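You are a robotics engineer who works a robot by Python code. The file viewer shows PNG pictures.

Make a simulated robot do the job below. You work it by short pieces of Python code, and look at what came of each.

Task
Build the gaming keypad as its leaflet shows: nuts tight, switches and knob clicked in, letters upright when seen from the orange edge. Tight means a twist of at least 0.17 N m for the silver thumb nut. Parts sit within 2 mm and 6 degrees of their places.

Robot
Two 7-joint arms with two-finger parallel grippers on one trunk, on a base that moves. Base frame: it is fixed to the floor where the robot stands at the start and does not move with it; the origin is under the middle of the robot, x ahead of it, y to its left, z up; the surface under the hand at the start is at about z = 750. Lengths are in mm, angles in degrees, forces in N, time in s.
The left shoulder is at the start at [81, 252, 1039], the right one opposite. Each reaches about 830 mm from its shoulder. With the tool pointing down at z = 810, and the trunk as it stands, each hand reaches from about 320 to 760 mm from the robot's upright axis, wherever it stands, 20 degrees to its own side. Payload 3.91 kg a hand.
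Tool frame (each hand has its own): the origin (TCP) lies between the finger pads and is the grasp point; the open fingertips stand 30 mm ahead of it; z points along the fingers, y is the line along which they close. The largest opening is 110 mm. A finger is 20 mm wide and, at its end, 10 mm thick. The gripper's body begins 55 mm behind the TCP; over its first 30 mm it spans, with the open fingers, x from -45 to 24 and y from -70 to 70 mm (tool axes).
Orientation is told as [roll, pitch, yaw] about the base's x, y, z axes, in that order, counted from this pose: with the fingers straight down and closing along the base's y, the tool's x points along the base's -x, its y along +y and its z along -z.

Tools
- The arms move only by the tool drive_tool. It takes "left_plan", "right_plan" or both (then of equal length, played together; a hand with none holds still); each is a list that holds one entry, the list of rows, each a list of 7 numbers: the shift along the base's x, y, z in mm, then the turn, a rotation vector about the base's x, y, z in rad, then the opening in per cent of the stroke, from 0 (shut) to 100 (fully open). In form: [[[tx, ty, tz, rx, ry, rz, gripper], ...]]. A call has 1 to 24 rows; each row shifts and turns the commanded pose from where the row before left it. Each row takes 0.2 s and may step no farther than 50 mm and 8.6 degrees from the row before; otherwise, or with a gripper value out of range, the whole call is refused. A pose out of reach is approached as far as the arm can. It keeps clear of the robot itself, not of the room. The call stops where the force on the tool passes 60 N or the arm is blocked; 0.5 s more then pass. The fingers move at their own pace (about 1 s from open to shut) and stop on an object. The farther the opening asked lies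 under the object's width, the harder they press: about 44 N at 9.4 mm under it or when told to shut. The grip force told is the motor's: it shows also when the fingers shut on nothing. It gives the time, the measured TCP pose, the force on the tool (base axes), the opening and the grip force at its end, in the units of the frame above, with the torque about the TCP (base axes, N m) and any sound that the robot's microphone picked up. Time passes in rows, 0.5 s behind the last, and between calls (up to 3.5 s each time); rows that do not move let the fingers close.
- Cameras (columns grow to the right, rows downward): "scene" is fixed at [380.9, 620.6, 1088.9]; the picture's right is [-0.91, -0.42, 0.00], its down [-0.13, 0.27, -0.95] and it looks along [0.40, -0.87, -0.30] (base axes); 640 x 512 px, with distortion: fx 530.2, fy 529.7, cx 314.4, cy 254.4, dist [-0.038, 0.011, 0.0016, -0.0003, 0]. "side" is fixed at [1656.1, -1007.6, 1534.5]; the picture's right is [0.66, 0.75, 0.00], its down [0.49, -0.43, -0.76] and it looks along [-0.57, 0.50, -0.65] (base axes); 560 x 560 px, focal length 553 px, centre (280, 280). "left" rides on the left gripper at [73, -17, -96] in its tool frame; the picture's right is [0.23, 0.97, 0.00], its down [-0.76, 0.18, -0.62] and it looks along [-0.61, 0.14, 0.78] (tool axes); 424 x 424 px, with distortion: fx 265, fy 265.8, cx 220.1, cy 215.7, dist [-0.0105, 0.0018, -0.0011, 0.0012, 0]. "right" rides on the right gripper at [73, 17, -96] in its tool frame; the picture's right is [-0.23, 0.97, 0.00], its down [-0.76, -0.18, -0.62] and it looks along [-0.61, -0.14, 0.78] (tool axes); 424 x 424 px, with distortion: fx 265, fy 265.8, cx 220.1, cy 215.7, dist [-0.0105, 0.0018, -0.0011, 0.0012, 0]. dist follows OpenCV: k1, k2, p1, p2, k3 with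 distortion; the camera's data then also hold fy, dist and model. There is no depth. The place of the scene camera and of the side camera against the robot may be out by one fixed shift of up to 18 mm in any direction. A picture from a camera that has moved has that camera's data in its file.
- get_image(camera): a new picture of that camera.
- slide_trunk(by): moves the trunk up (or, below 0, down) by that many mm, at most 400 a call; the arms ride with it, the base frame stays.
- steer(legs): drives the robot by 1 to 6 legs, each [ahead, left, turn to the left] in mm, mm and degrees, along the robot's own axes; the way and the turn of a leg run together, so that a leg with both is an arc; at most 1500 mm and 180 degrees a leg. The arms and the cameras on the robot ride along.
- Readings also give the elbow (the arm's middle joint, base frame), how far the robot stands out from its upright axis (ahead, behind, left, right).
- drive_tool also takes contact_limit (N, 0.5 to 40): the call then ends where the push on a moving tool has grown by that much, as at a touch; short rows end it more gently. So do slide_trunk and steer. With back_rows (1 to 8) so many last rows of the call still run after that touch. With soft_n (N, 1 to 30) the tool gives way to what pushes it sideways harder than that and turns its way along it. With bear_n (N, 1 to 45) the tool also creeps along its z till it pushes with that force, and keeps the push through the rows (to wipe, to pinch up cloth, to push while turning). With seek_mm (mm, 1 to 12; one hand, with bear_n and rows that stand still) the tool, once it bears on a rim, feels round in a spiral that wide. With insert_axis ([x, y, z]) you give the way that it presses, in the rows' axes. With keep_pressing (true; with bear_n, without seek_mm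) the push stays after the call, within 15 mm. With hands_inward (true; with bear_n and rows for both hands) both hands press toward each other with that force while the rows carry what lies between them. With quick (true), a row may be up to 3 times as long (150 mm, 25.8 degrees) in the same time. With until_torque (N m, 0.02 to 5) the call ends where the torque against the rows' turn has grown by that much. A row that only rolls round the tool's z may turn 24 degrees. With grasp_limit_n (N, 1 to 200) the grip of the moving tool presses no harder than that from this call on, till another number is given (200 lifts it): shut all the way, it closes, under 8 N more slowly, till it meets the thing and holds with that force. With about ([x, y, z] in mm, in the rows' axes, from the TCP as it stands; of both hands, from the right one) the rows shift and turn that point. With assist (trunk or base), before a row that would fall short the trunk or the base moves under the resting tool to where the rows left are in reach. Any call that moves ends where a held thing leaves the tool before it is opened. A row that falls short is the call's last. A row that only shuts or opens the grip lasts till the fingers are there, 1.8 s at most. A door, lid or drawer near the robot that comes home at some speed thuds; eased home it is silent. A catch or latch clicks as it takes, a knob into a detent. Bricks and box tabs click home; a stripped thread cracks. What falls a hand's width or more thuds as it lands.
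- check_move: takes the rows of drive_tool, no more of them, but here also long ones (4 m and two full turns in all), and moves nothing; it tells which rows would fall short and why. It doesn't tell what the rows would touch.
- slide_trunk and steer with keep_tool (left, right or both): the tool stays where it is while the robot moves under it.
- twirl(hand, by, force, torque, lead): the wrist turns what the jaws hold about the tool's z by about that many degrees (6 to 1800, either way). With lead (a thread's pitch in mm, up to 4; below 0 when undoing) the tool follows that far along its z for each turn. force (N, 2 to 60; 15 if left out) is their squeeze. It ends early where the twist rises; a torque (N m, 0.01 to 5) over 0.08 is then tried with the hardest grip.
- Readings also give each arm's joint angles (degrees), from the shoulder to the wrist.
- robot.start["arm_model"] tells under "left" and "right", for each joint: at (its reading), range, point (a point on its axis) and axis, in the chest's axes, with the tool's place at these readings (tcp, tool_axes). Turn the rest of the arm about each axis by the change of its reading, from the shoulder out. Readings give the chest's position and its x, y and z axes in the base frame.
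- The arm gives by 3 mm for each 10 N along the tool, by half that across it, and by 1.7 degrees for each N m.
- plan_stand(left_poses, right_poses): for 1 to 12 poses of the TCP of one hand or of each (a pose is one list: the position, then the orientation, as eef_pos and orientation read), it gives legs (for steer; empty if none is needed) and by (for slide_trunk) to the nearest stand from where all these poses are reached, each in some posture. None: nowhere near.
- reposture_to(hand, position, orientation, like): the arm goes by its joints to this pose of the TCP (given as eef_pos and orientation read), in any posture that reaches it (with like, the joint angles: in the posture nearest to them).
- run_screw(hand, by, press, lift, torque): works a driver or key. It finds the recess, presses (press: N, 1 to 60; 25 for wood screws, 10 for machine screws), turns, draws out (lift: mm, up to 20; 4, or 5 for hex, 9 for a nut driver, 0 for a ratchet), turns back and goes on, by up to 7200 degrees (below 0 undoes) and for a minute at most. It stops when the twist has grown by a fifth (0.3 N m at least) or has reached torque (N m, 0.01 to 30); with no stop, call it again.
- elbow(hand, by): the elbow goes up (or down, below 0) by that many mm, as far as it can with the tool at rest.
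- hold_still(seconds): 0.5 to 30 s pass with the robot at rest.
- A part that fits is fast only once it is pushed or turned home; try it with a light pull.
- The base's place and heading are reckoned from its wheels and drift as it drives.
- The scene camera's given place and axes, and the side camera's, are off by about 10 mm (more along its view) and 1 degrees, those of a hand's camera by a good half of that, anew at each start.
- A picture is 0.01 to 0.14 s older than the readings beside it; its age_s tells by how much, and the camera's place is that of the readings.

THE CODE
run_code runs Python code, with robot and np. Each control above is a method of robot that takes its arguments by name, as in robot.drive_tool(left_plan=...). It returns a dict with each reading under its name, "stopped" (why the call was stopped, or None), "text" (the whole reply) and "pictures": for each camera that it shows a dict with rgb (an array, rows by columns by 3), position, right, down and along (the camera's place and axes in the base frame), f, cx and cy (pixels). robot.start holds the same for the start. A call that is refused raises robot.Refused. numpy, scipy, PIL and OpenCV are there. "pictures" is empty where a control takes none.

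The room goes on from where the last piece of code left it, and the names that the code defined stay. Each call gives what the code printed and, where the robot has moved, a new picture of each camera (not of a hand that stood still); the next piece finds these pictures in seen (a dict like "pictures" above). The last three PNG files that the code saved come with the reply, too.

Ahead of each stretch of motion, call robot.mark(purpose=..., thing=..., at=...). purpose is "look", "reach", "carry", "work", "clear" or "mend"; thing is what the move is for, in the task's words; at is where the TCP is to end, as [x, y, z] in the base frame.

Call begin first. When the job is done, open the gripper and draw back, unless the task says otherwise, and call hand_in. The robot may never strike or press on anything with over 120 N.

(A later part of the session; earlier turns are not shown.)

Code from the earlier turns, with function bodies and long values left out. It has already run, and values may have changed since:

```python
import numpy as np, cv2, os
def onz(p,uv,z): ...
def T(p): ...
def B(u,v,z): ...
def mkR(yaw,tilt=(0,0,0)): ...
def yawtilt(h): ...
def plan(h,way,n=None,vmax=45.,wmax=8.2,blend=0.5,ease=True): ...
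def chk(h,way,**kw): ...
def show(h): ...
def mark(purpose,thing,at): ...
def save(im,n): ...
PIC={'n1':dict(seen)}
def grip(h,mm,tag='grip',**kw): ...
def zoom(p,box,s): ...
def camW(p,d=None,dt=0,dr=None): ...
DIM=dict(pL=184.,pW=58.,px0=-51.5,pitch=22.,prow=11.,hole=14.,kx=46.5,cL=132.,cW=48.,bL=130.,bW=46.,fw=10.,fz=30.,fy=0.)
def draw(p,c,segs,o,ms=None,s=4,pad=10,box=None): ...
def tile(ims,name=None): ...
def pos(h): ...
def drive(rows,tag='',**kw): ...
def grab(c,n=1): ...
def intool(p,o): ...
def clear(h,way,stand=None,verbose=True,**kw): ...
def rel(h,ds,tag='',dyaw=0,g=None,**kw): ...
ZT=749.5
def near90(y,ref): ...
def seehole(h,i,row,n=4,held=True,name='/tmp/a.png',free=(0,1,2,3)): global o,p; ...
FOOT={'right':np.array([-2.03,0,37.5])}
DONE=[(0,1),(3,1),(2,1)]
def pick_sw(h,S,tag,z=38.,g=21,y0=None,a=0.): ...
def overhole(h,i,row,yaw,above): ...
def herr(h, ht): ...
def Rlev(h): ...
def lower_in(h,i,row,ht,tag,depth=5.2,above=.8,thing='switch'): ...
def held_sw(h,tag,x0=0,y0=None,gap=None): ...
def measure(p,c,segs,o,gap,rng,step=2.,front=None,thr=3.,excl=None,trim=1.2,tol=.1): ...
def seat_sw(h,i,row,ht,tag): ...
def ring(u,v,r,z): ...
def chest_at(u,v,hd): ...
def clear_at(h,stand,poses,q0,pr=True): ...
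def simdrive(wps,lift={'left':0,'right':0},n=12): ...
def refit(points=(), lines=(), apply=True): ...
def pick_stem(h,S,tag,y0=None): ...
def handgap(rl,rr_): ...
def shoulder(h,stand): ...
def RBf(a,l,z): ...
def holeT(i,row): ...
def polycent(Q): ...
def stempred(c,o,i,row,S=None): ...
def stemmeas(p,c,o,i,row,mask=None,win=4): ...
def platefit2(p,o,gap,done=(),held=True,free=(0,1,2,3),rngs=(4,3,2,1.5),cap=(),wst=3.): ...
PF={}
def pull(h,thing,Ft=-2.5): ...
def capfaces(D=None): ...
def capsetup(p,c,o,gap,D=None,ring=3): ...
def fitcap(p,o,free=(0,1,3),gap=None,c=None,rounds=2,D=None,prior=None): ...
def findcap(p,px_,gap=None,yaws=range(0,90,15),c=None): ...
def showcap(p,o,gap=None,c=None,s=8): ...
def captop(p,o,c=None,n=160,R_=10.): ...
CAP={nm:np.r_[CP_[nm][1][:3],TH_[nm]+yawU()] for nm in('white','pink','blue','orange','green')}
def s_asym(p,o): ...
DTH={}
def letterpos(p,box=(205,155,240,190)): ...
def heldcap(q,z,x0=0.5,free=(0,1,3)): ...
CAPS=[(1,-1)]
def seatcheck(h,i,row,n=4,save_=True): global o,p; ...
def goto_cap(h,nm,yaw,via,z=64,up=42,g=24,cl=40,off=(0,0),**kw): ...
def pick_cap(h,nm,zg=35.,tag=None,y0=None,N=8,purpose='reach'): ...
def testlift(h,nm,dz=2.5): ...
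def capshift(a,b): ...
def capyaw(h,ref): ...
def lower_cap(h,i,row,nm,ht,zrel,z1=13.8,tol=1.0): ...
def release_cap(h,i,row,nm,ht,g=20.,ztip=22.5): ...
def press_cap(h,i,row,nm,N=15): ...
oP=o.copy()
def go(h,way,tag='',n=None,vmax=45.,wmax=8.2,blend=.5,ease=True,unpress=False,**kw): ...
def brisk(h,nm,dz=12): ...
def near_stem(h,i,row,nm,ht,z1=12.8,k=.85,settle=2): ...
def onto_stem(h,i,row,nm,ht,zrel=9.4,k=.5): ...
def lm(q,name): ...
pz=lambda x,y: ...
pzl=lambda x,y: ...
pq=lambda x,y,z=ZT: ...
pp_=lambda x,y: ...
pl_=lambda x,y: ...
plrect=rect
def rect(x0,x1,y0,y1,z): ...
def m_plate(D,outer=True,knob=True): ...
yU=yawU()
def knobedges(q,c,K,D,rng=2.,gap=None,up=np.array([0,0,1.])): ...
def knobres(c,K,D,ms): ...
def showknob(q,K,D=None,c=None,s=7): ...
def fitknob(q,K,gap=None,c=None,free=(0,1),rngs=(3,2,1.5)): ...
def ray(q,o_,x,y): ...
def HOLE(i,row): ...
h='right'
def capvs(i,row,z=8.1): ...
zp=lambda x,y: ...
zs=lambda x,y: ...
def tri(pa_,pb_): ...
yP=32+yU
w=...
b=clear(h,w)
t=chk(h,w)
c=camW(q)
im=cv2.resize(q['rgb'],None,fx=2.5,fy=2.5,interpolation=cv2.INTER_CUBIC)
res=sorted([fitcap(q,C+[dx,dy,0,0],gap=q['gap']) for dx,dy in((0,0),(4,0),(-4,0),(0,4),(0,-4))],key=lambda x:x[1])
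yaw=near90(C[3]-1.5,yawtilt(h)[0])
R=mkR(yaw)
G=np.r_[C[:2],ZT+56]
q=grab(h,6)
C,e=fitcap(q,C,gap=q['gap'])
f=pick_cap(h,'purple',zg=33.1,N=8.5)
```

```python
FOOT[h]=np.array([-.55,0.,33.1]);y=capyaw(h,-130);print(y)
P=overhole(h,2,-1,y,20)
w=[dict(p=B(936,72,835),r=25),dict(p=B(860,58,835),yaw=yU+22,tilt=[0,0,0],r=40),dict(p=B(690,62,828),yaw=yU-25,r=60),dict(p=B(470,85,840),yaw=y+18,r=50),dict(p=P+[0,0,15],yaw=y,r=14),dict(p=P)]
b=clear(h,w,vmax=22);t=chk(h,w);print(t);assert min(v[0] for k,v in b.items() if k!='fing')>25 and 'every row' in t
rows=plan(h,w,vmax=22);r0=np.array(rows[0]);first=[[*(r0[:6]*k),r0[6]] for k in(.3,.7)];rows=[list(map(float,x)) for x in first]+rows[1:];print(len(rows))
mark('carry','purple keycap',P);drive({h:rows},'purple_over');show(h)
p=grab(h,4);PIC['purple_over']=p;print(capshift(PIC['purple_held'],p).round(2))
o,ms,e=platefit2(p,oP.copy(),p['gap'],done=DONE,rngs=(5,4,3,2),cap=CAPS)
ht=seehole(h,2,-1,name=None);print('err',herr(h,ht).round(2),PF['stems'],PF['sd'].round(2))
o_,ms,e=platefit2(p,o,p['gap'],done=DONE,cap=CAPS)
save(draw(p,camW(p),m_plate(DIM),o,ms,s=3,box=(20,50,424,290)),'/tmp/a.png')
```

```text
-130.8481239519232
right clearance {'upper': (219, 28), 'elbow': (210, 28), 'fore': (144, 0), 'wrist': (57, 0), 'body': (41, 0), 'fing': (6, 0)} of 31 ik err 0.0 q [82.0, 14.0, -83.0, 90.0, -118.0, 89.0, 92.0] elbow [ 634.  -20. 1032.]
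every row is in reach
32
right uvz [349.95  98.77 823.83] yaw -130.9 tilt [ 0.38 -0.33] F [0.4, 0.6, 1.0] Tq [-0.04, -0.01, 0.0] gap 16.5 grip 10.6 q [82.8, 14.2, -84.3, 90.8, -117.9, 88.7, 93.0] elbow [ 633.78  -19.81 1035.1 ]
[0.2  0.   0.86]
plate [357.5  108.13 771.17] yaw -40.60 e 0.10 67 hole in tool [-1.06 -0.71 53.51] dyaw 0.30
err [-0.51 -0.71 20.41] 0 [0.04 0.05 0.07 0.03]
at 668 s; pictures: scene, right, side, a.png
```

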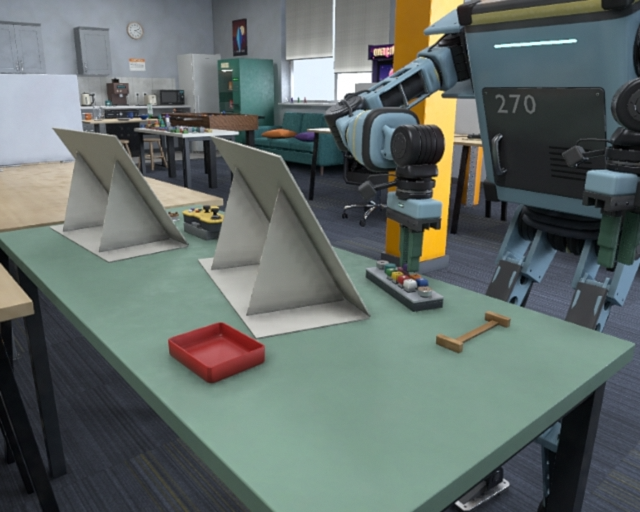

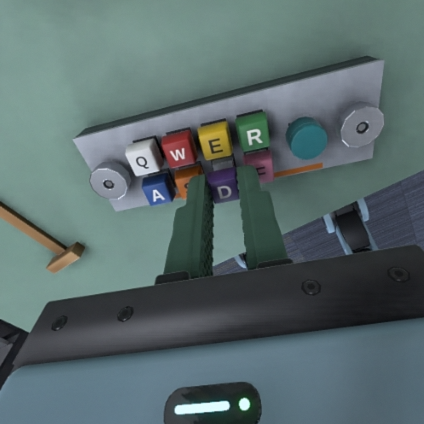

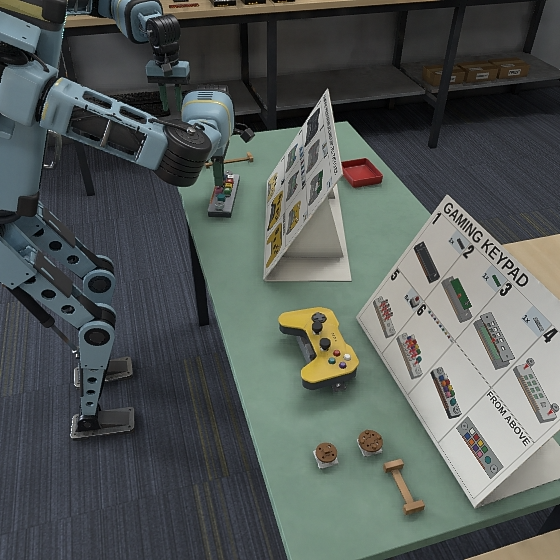

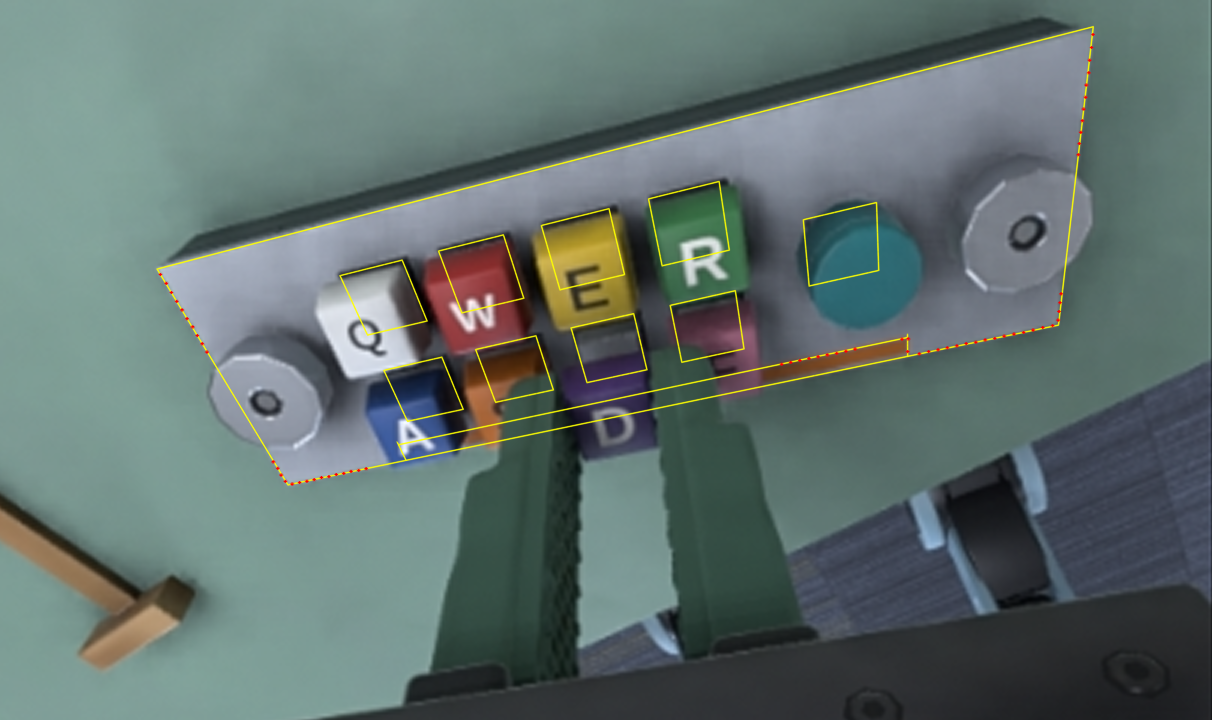

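```python
print('Q',capvs(0,1),'W',capvs(1,1),'E',capvs(2,1),'R',capvs(3,1),'A',capvs(0,-1))
ht=near_stem(h,2,-1,'purple',ht,z1=18.7-(FOOT[h][2]-30),k=.7,settle=2)
print('W',capvs(1,1),'E',capvs(2,1),'R',capvs(3,1),'held',heldcap(p,FOOT[h][2],FOOT[h][0])[0].round(2),capshift(PIC['purple_held'],p).round(2))
save(zoom(p,(140,100,300,240),6),'/tmp/a.png')
```

```text
Q [ 0.61 -0.21  0.31  7.4 ] W [ 0.87 -0.18 -1.76 11.49] E [ 0.73 -0.21 -0.98  6.94] R [ 0.89 -0.16 -0.53  7.78] A [ 0.3  -0.2  -0.54  8.8 ]
right uvz [349.59  99.44 819.92] yaw -130.8 tilt [ 0.52 -0.32] F [0.1, -0.4, 0.6] Tq [0.0, -0.01, 0.01] gap 16.9 grip 11.0 q [82.4, 14.0, -84.6, 90.2, -118.3, 88.1, 92.7] elbow [ 634.2   -20.08 1028.7 ]
plate [357.89 108.31 771.54] yaw -40.59 e 0.11 66 hole in tool [-1.06  0.51 48.29] dyaw 0.21
err [-0.51  0.51 15.19] 0 [0.04 0.05 0.06 0.03]
W [ 1.14 -0.37 -0.37 11.27] E [ 0.8  -0.23 -0.99  7.71] R [ 0.88 -0.14 -0.73  7.39] held [-0.5   0.81 33.1  -0.47] [0.2  0.   0.83]
at 669 s; pictures: scene, right, side, a.png
```

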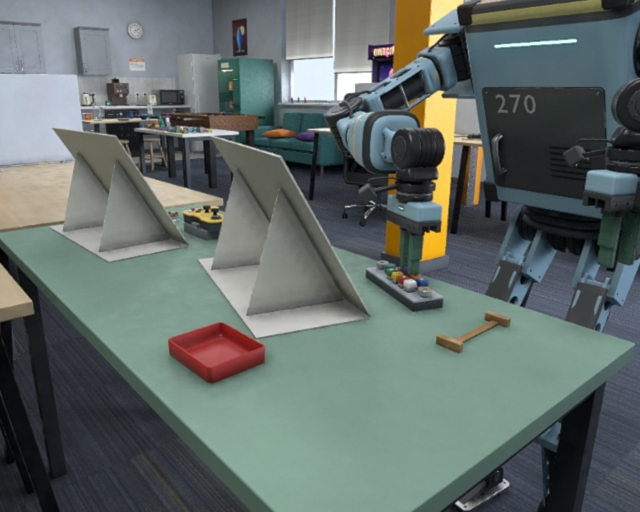

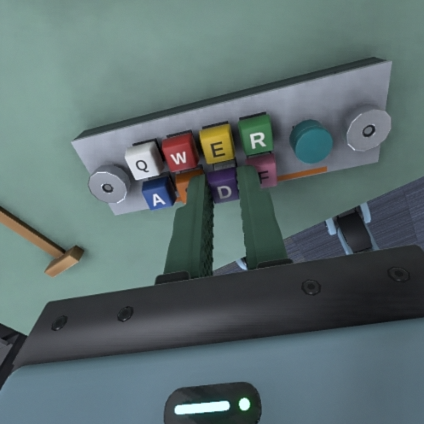

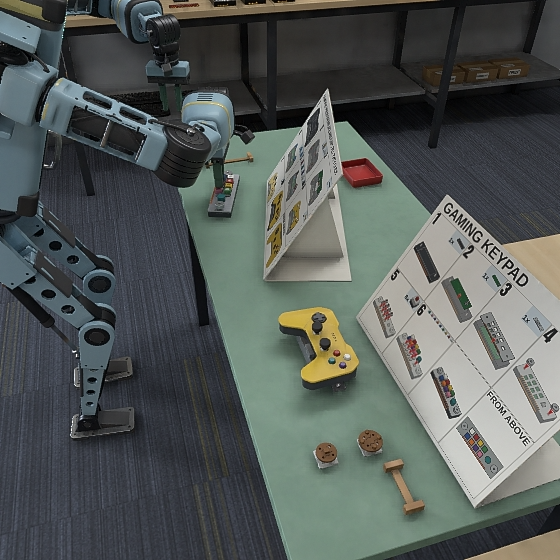

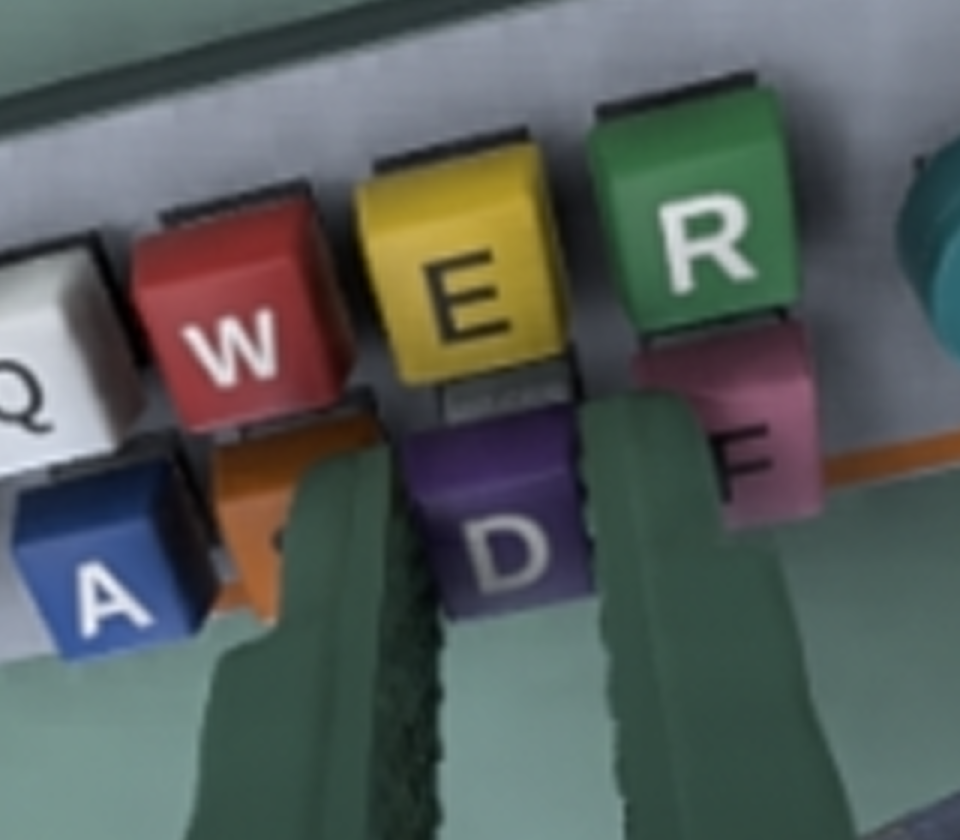

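```python
l=Rlev(h)@np.r_[-.4,.4,.4];rel(h,[l,[0,0,0]],'purple_fix',contact_limit=2.5);show(h)
ht=seehole(h,2,-1,name=None);e=herr(h,ht);print(e.round(2));pa=p
print('E',capvs(2,1),'R',capvs(3,1))
def prof(q,a,b,n=5):
    return None
save(zoom(p,(140,100,300,240),6),'/tmp/a.png')
```

```text
right uvz [349.8   99.42 819.55] yaw -130.8 tilt [ 0.44 -0.25] F [0.3, -0.4, -0.5] Tq [0.01, 0.01, 0.02] gap 16.5 grip 10.6 q [82.4, 14.0, -84.6, 90.2, -118.3, 88.1, 92.7] elbow [ 634.2   -20.08 1028.7 ]
plate [357.97 108.   771.22] yaw -40.59 e 0.11 66 hole in tool [-1.11  0.55 48.32] dyaw 0.21
[-0.56  0.55 15.22]
E [ 0.75 -0.18 -1.15  7.66] R [ 0.85 -0.13 -0.71  7.37]
at 669 s; pictures: scene, side, a.png
```

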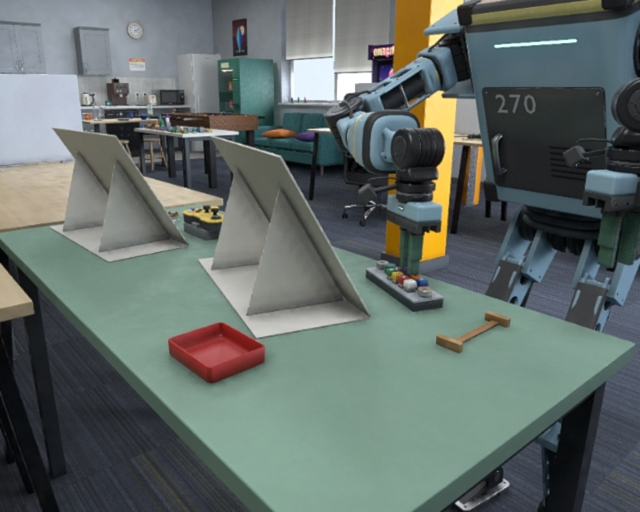

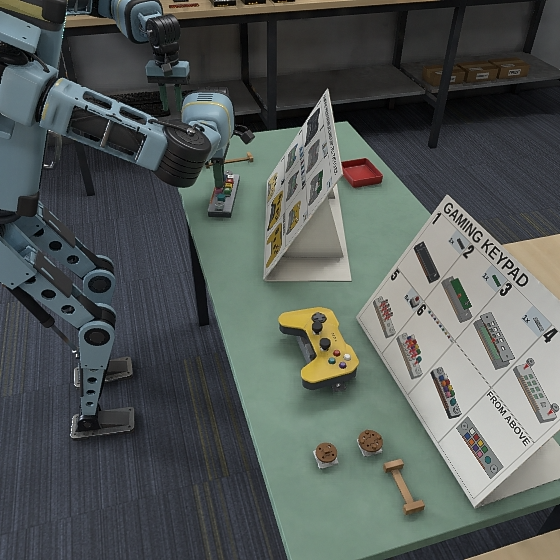

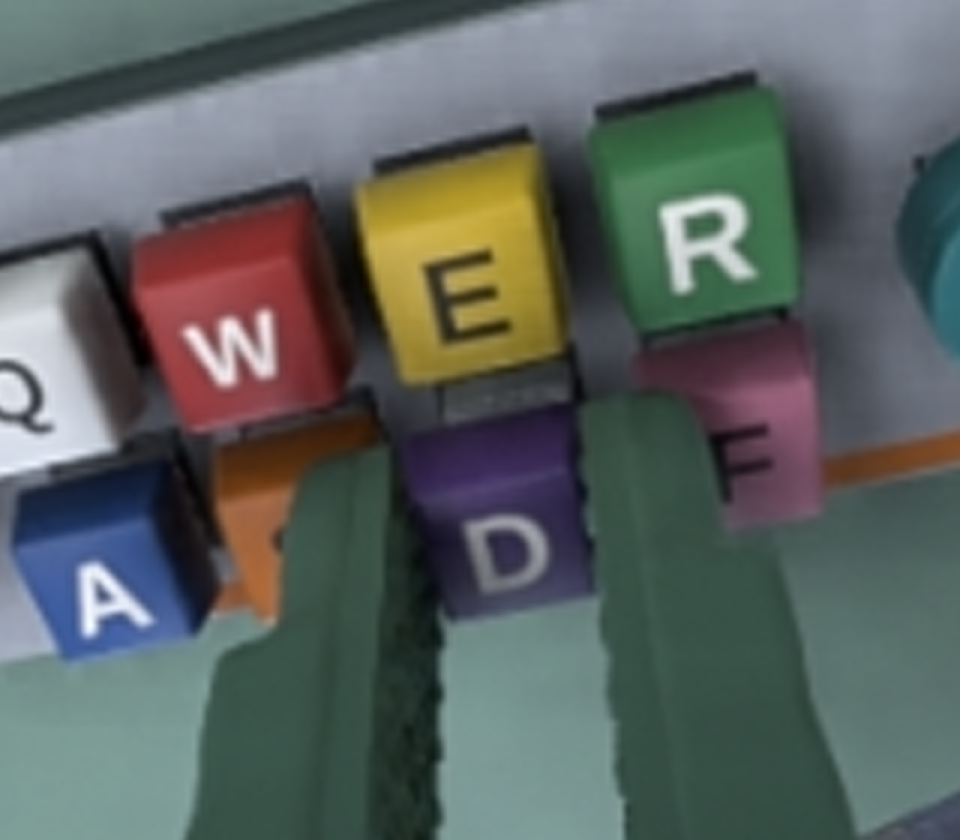

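```python
l=Rlev(h)@np.r_[-.3,.35,0.];rel(h,[l,[0,0,0],[0,0,0]],'purple_fix2');show(h)
ht=seehole(h,2,-1,name=None);e=herr(h,ht);print(e.round(2));pa=p
print('E',capvs(2,1),'R',capvs(3,1),capshift(PIC['purple_held'],p).round(2))
```

```text
right uvz [349.8   99.28 819.9 ] yaw -130.8 tilt [ 0.31 -0.4 ] F [1.1, 0.6, 2.0] Tq [0.0, 0.04, 0.01] gap 16.5 grip 10.4 q [82.4, 14.0, -84.7, 90.1, -118.1, 88.5, 92.7] elbow [ 634.2   -20.08 1028.7 ]
plate [358.17 109.13 771.34] yaw -40.55 e 0.11 67 hole in tool [ 0.13 -0.61 48.17] dyaw 0.25
[ 0.68 -0.61 15.07]
E [ 0.87 -0.26 -0.63  7.02] R [ 0.91 -0.14 -1.69  7.71] [0.2  0.   0.83]
at 670 s; pictures: scene, side
```

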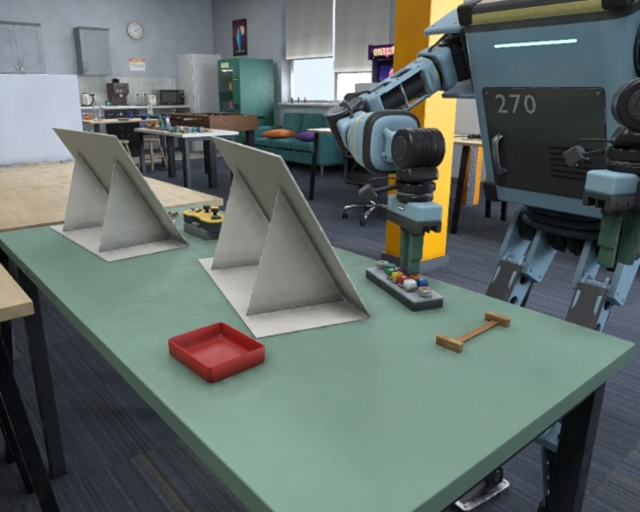

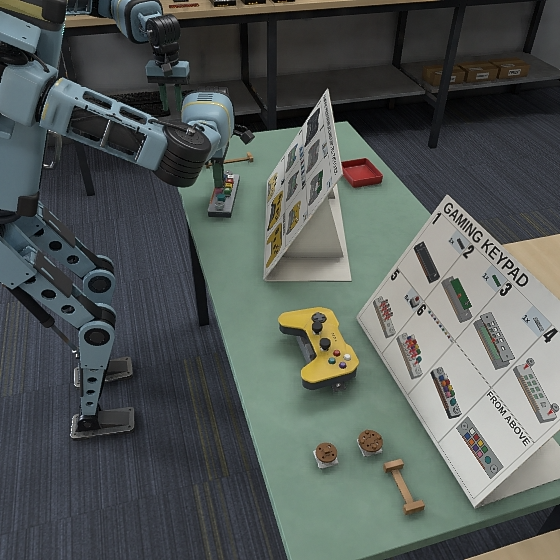

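```python
mark('clear','purple keycap',pos(h));grip(h,20.);show(h);CAPS.append((2,-1))
out=seatcheck(h,2,-1,save_=False);print(capvs(2,-1),capvs(2,1))
tile([zoom(x,(150,110,300,230),5) for x in(pa,p)],'/tmp/a.png')
```

```text
right uvz [350.61  98.84 819.7 ] yaw -130.8 tilt [ 0.31 -0.4 ] F [0.6, -2.0, 2.9] Tq [-0.03, 0.05, -0.03] gap 19.6 grip 0.0 q [82.4, 14.0, -84.7, 90.2, -118.1, 88.5, 92.7] elbow [ 634.2   -20.08 1028.7 ]
plate [357.41 109.38 770.94] -40.56 cap vs hole [ 0.53 -0.2   6.94 -1.87 11.19] stems 0 hole in tool [ 0.11 -1.54 48.24]
[ 0.69  0.43 -1.67 11.07] [ 0.8  -0.27 -1.04  7.57]
at 671 s; pictures: scene, side, a.png
```

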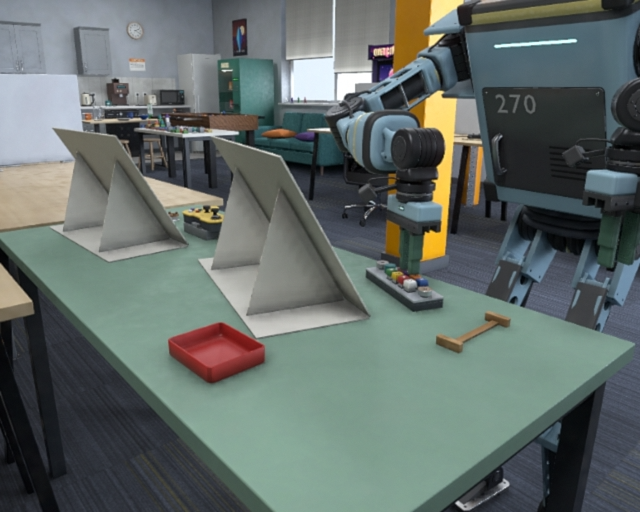

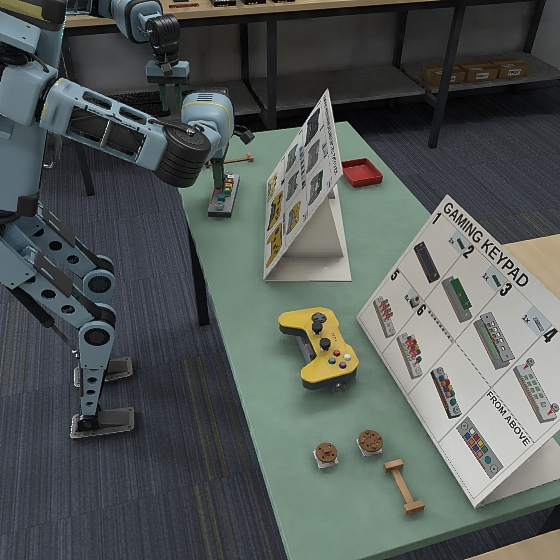

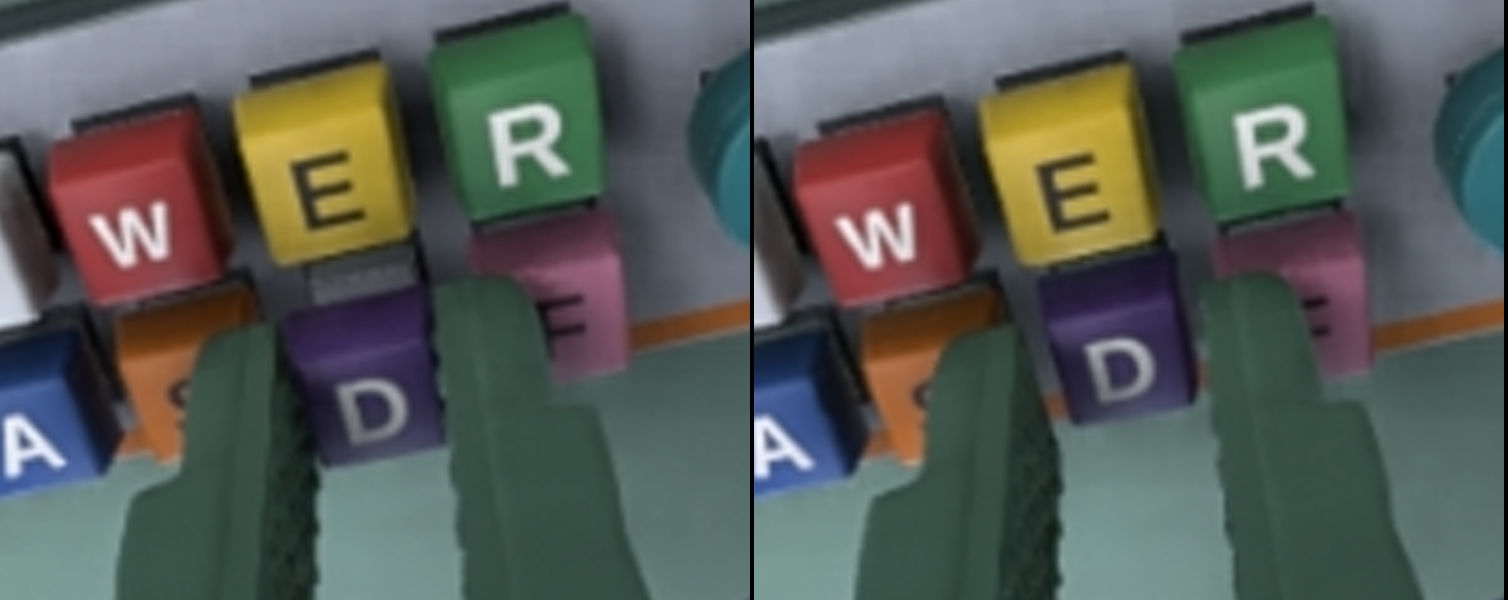

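```python
mark('work','purple keycap',pos(h));rel(h,[Rlev(h)@[0,0,-3.],Rlev(h)@[0,-.5,-1.8]],'purple_off');ht=seehole(h,2,-1,name=None,held=False);show(h)
assert ht[2]-30>19.5
top=press_cap(h,2,-1,'purple')
```

```text
plate [356.56 108.72 771.52] yaw -40.60 e 0.09 70 hole in tool [-0.75  0.27 52.85] dyaw 0.20
right uvz [348.26  99.85 824.37] yaw -130.8 tilt [ 0.31 -0.4 ] F [0.4, 0.1, 0.5] Tq [-0.02, 0.0, 0.01] gap 19.8 grip 0.0 q [82.8, 13.9, -84.4, 90.3, -117.7, 89.0, 92.8] elbow [ 633.23  -20.34 1035.2 ]
right uvz [348.82  99.34 820.01] yaw -130.8 tilt [ 0.39 -0.47] F [2.5, -2.4, 17.0] Tq [-0.11, -0.1, 0.01] gap 2.1 grip 0.0 q [82.3, 13.6, -84.6, 89.7, -118.2, 88.5, 92.5] elbow [ 631.38  -19.96 1032.9 ]
plate [357.68 109.19 771.31] yaw -40.62 e 0.10 67 hole in tool [-0.03  0.41 48.12] dyaw 0.18
cap top above plate 18.12 snap False
at 674 s; pictures: scene, right, side
```

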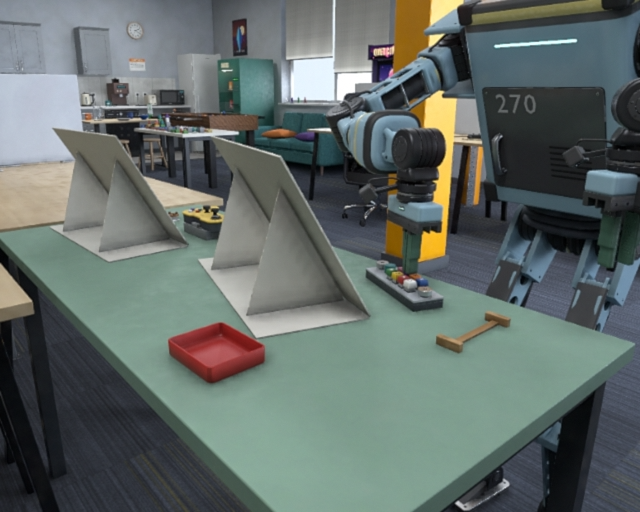

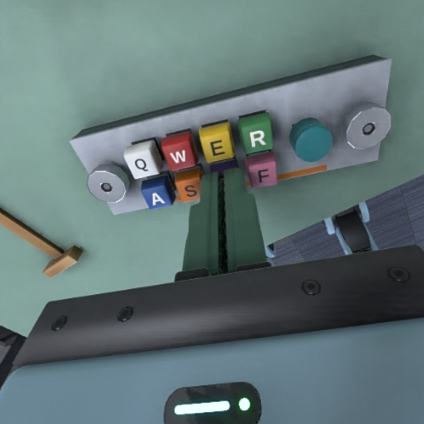

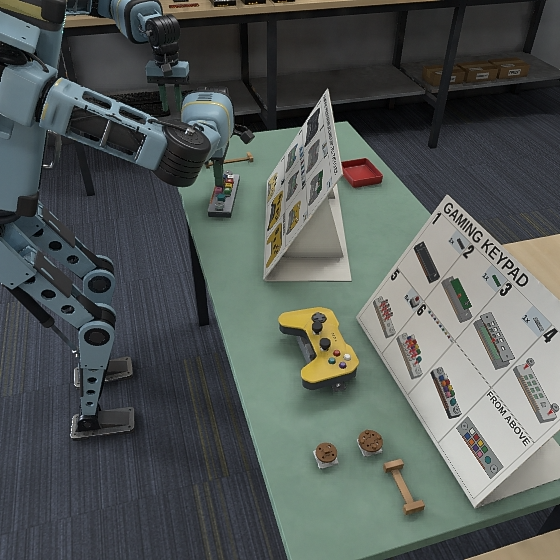

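```python
oP[:]=o
Pe=B(362,45,925);w=[dict(d=[0,0,40],r=30),dict(p=Pe,g=70)]
b=clear(h,w);t=chk(h,w);assert 'every row' in t and min(v[0] for v in b.values())>40
mark('clear','keypad',Pe);go(h,w,'final',unpress=True,grasp_limit_n=200);show(h)
p=grab(h,10);PIC['final']=p
o,ms,e=platefit2(p,oP.copy(),p['gap'],done=DONE,rngs=(3,2),cap=CAPS,held=False);print(T(o[:3]),o[3]-yU,e)
for nm,(i,row) in dict(Q=(0,1),W=(1,1),E=(2,1),R=(3,1),A=(0,-1),S=(1,-1),D=(2,-1),F=(3,-1)).items():print(nm,capvs(i,row))
top_=plrect(p,o,z=18,y0=-36,y1=36)
sd=grab('side',10);sc=grab('scene',10)
save(np.vstack([top_,cv2.resize(zoom(p,(60,20,400,190),4),(top_.shape[1],665))]),'/tmp/a.png')
tile([zoom(sd,(445,405,515,485),10),zoom(sc,(355,250,455,320),9)],'/tmp/b.png')
```

```text
right clearance {'upper': (221, 0), 'elbow': (212, 0), 'fore': (191, 0), 'wrist': (158, 0), 'body': (113, 0), 'fing': (125, 0)} of 4 ik err 0.0 q [88.0, 19.0, -79.0, 110.0, -110.0, 101.0, 105.0] elbow [ 661.  -11. 1068.]
right uvz [362.4   45.16 925.35] yaw -130.8 tilt [ 0.38 -0.33] F [0.8, 0.3, 0.7] Tq [-0.04, 0.0, 0.01] gap 70.6 grip 0.0 q [89.5, 19.1, -79.9, 110.8, -108.8, 99.6, 105.6] elbow [ 661.42   -8.38 1073.3 ]
[357.07 109.11 771.89] -20.30527549930139 0.0670121665252267
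Q [ 0.47 -0.27 -0.01  4.88]
W [ 0.88 -0.52  0.54  6.82]
E [ 0.55 -0.49 -0.16  4.56]
R [ 0.71 -0.28  0.71  3.58]
A [ 0.2  -0.32  0.22  8.06]
S [ 0.41 -0.25 -0.54  7.76]
D [ 0.72 -0.38  0.38  7.24]
F [ 0.55 -0.43 -0.05  3.89]
at 676 s; pictures: scene, right, side, a.png, b.png
```

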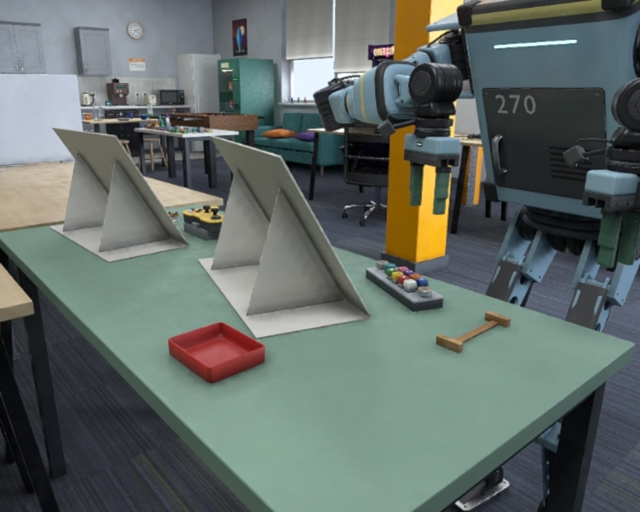

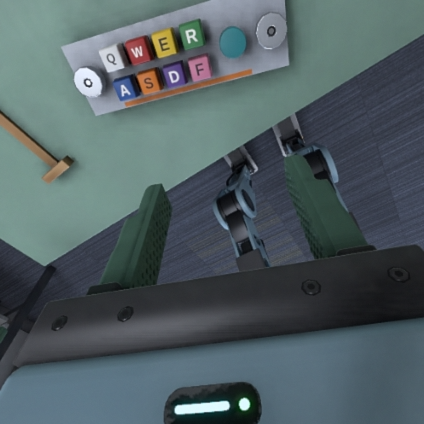

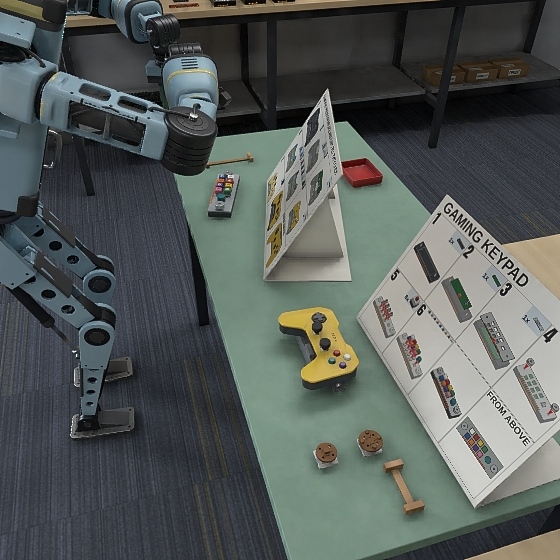

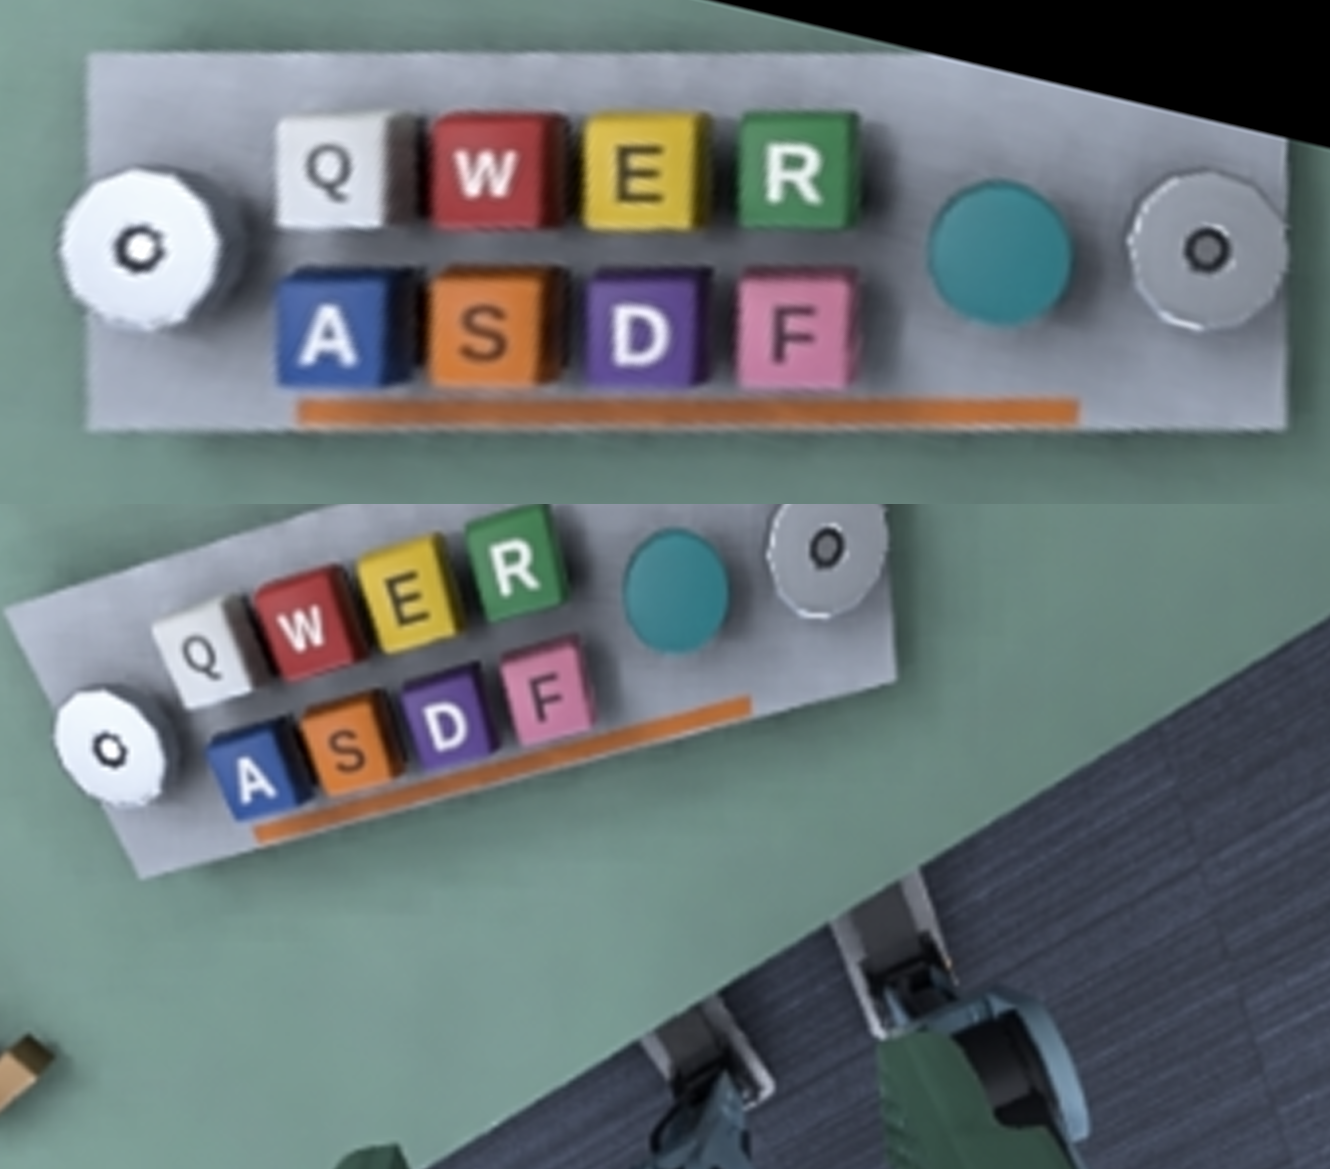

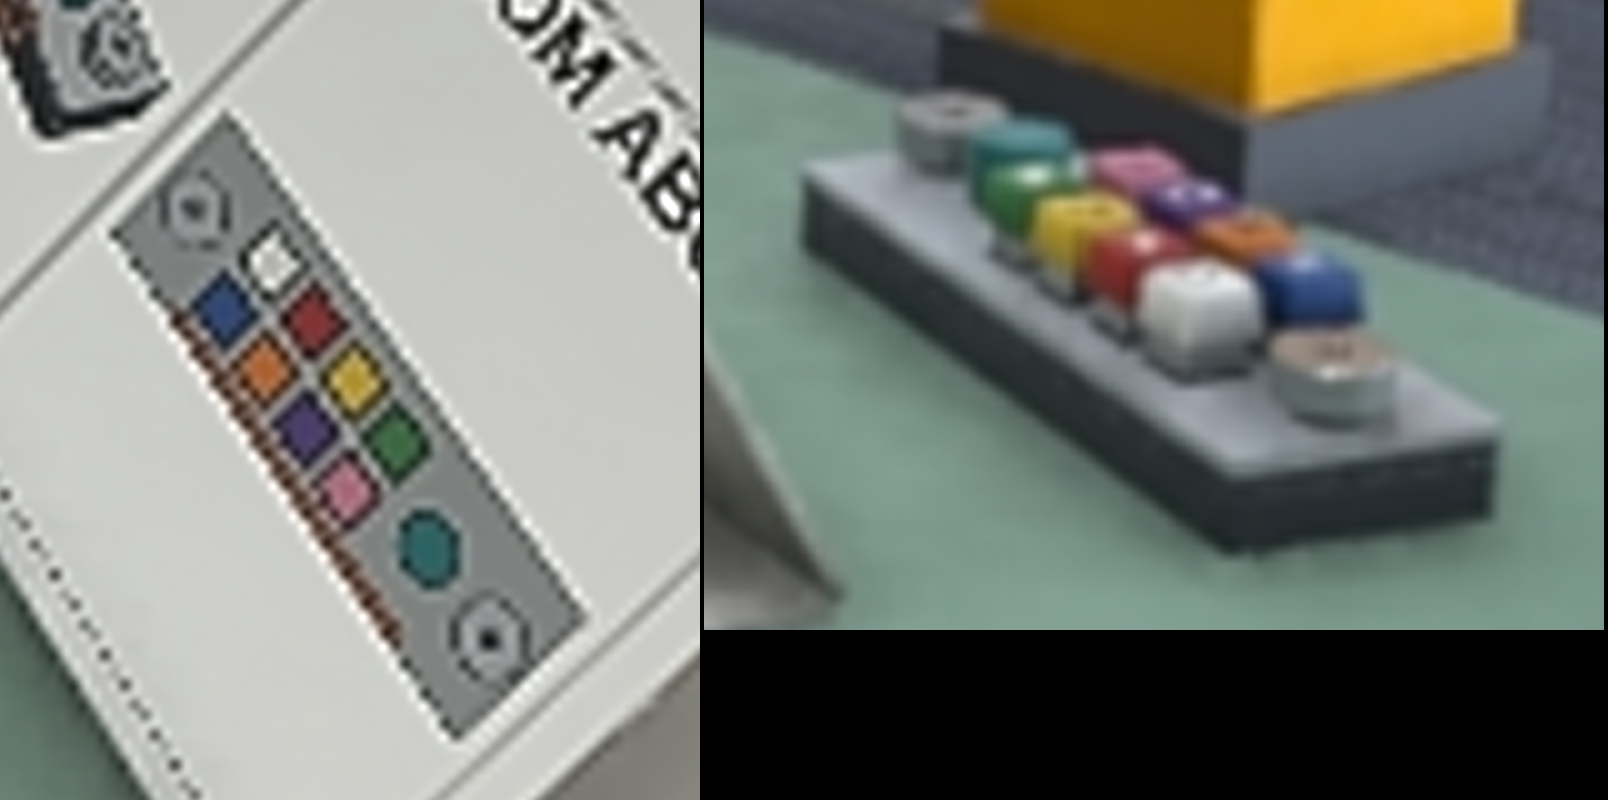

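```python
from PIL import Image
for cam in ["scene","side","right"]:
    r = robot.get_image(camera=cam)
    p = r["pictures"][cam]
    im = Image.fromarray(np.asarray(p["rgb"]).astype(np.uint8))
    im = im.resize((im.width*2, im.height*2), Image.LANCZOS)
    im.save(f"final_{cam}.png")
print(r["text"][:1500])
```

```text
taken
at 676 s; pictures: final_scene.png, final_side.png, final_right.png
```

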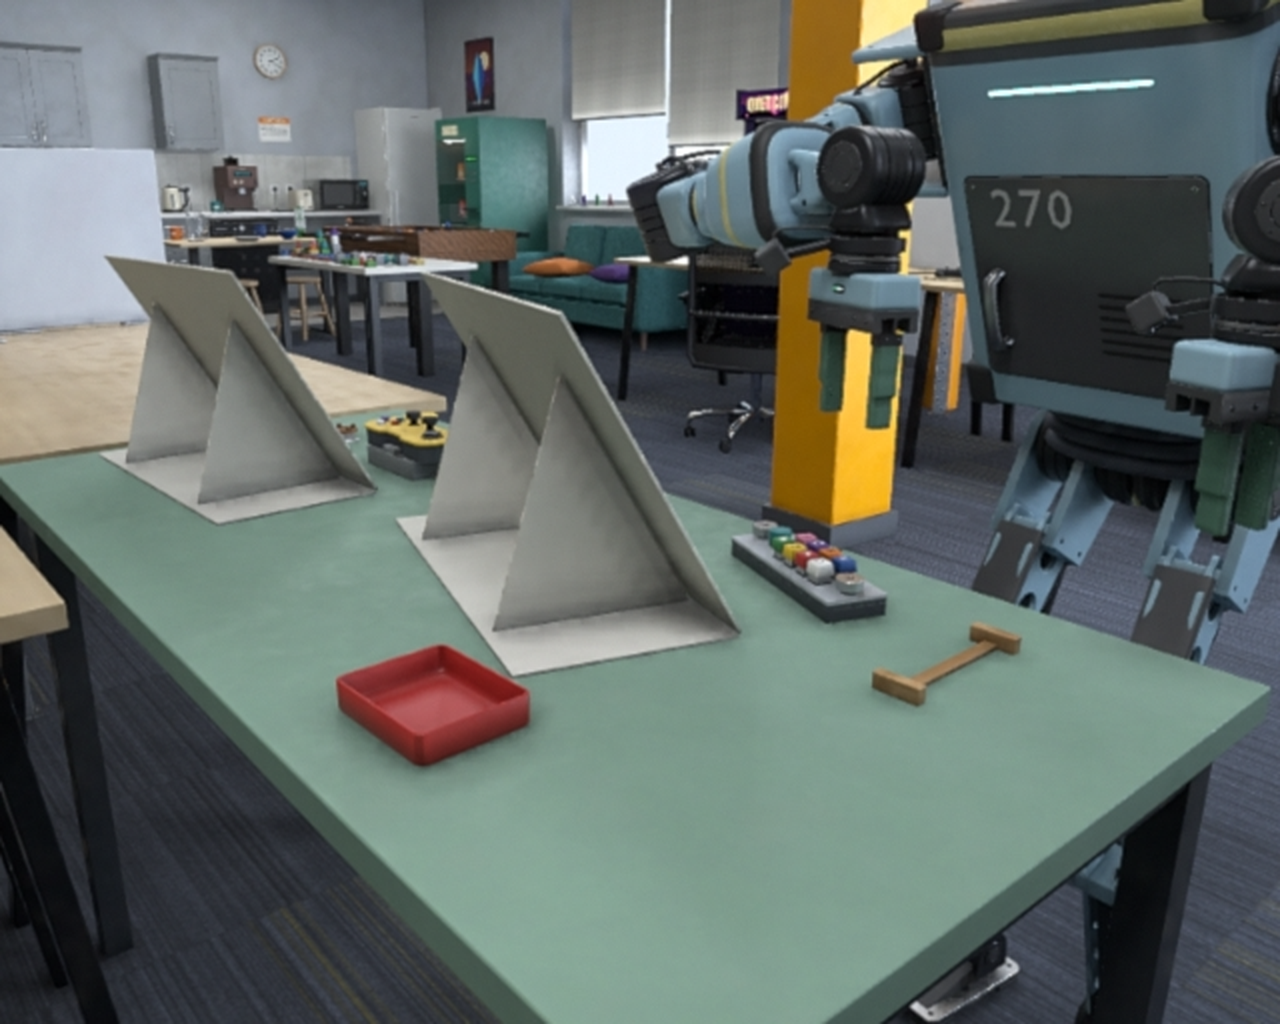

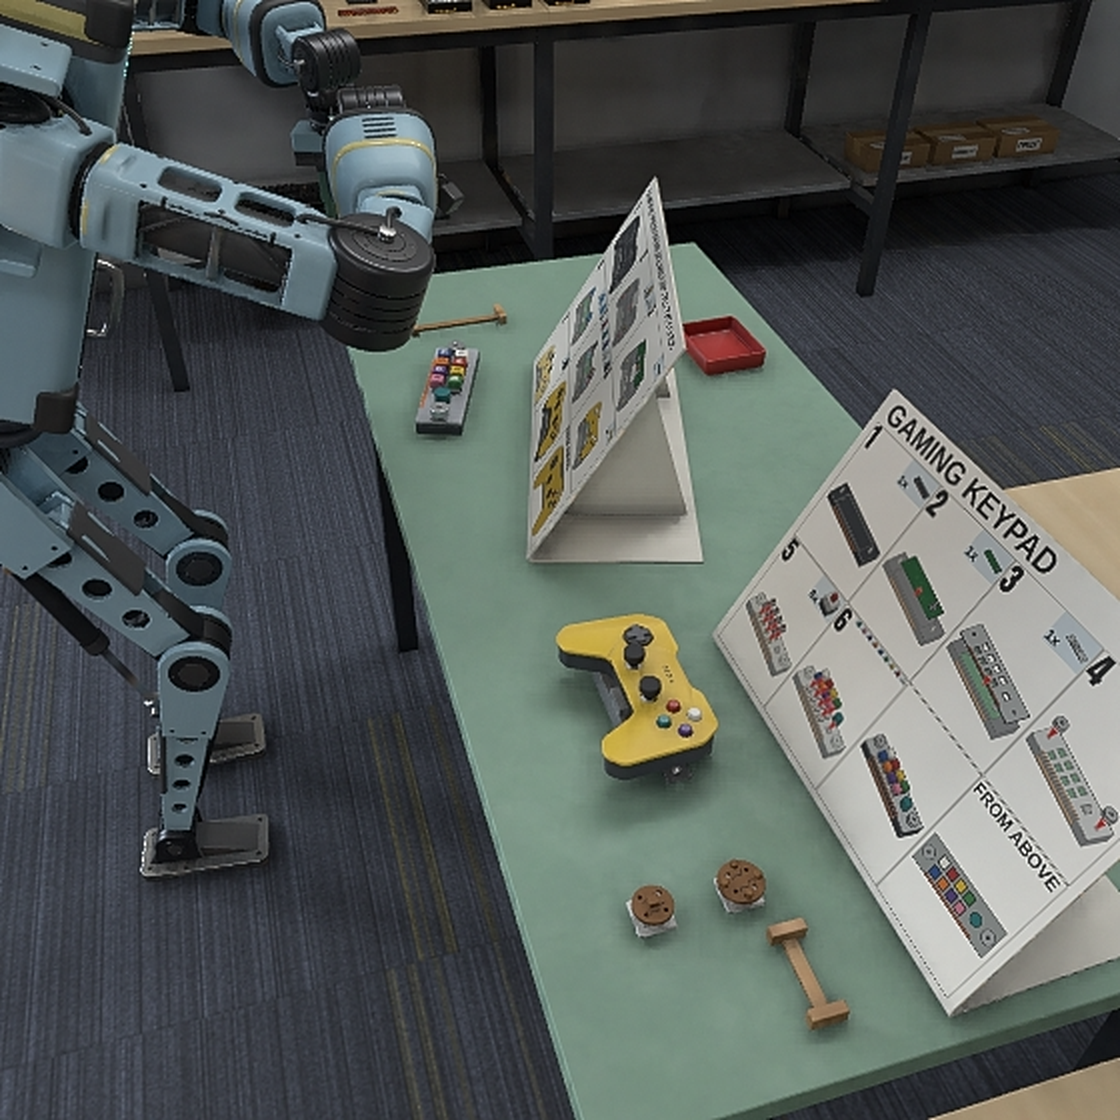

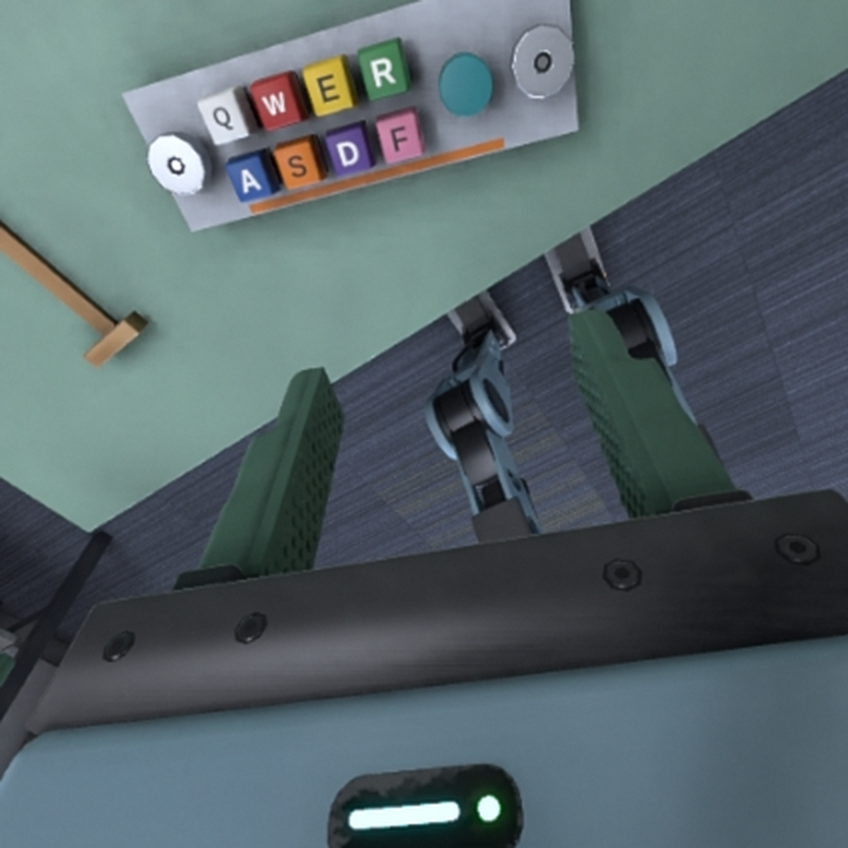

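Request:
hand_in()

```text
Handed in.
```

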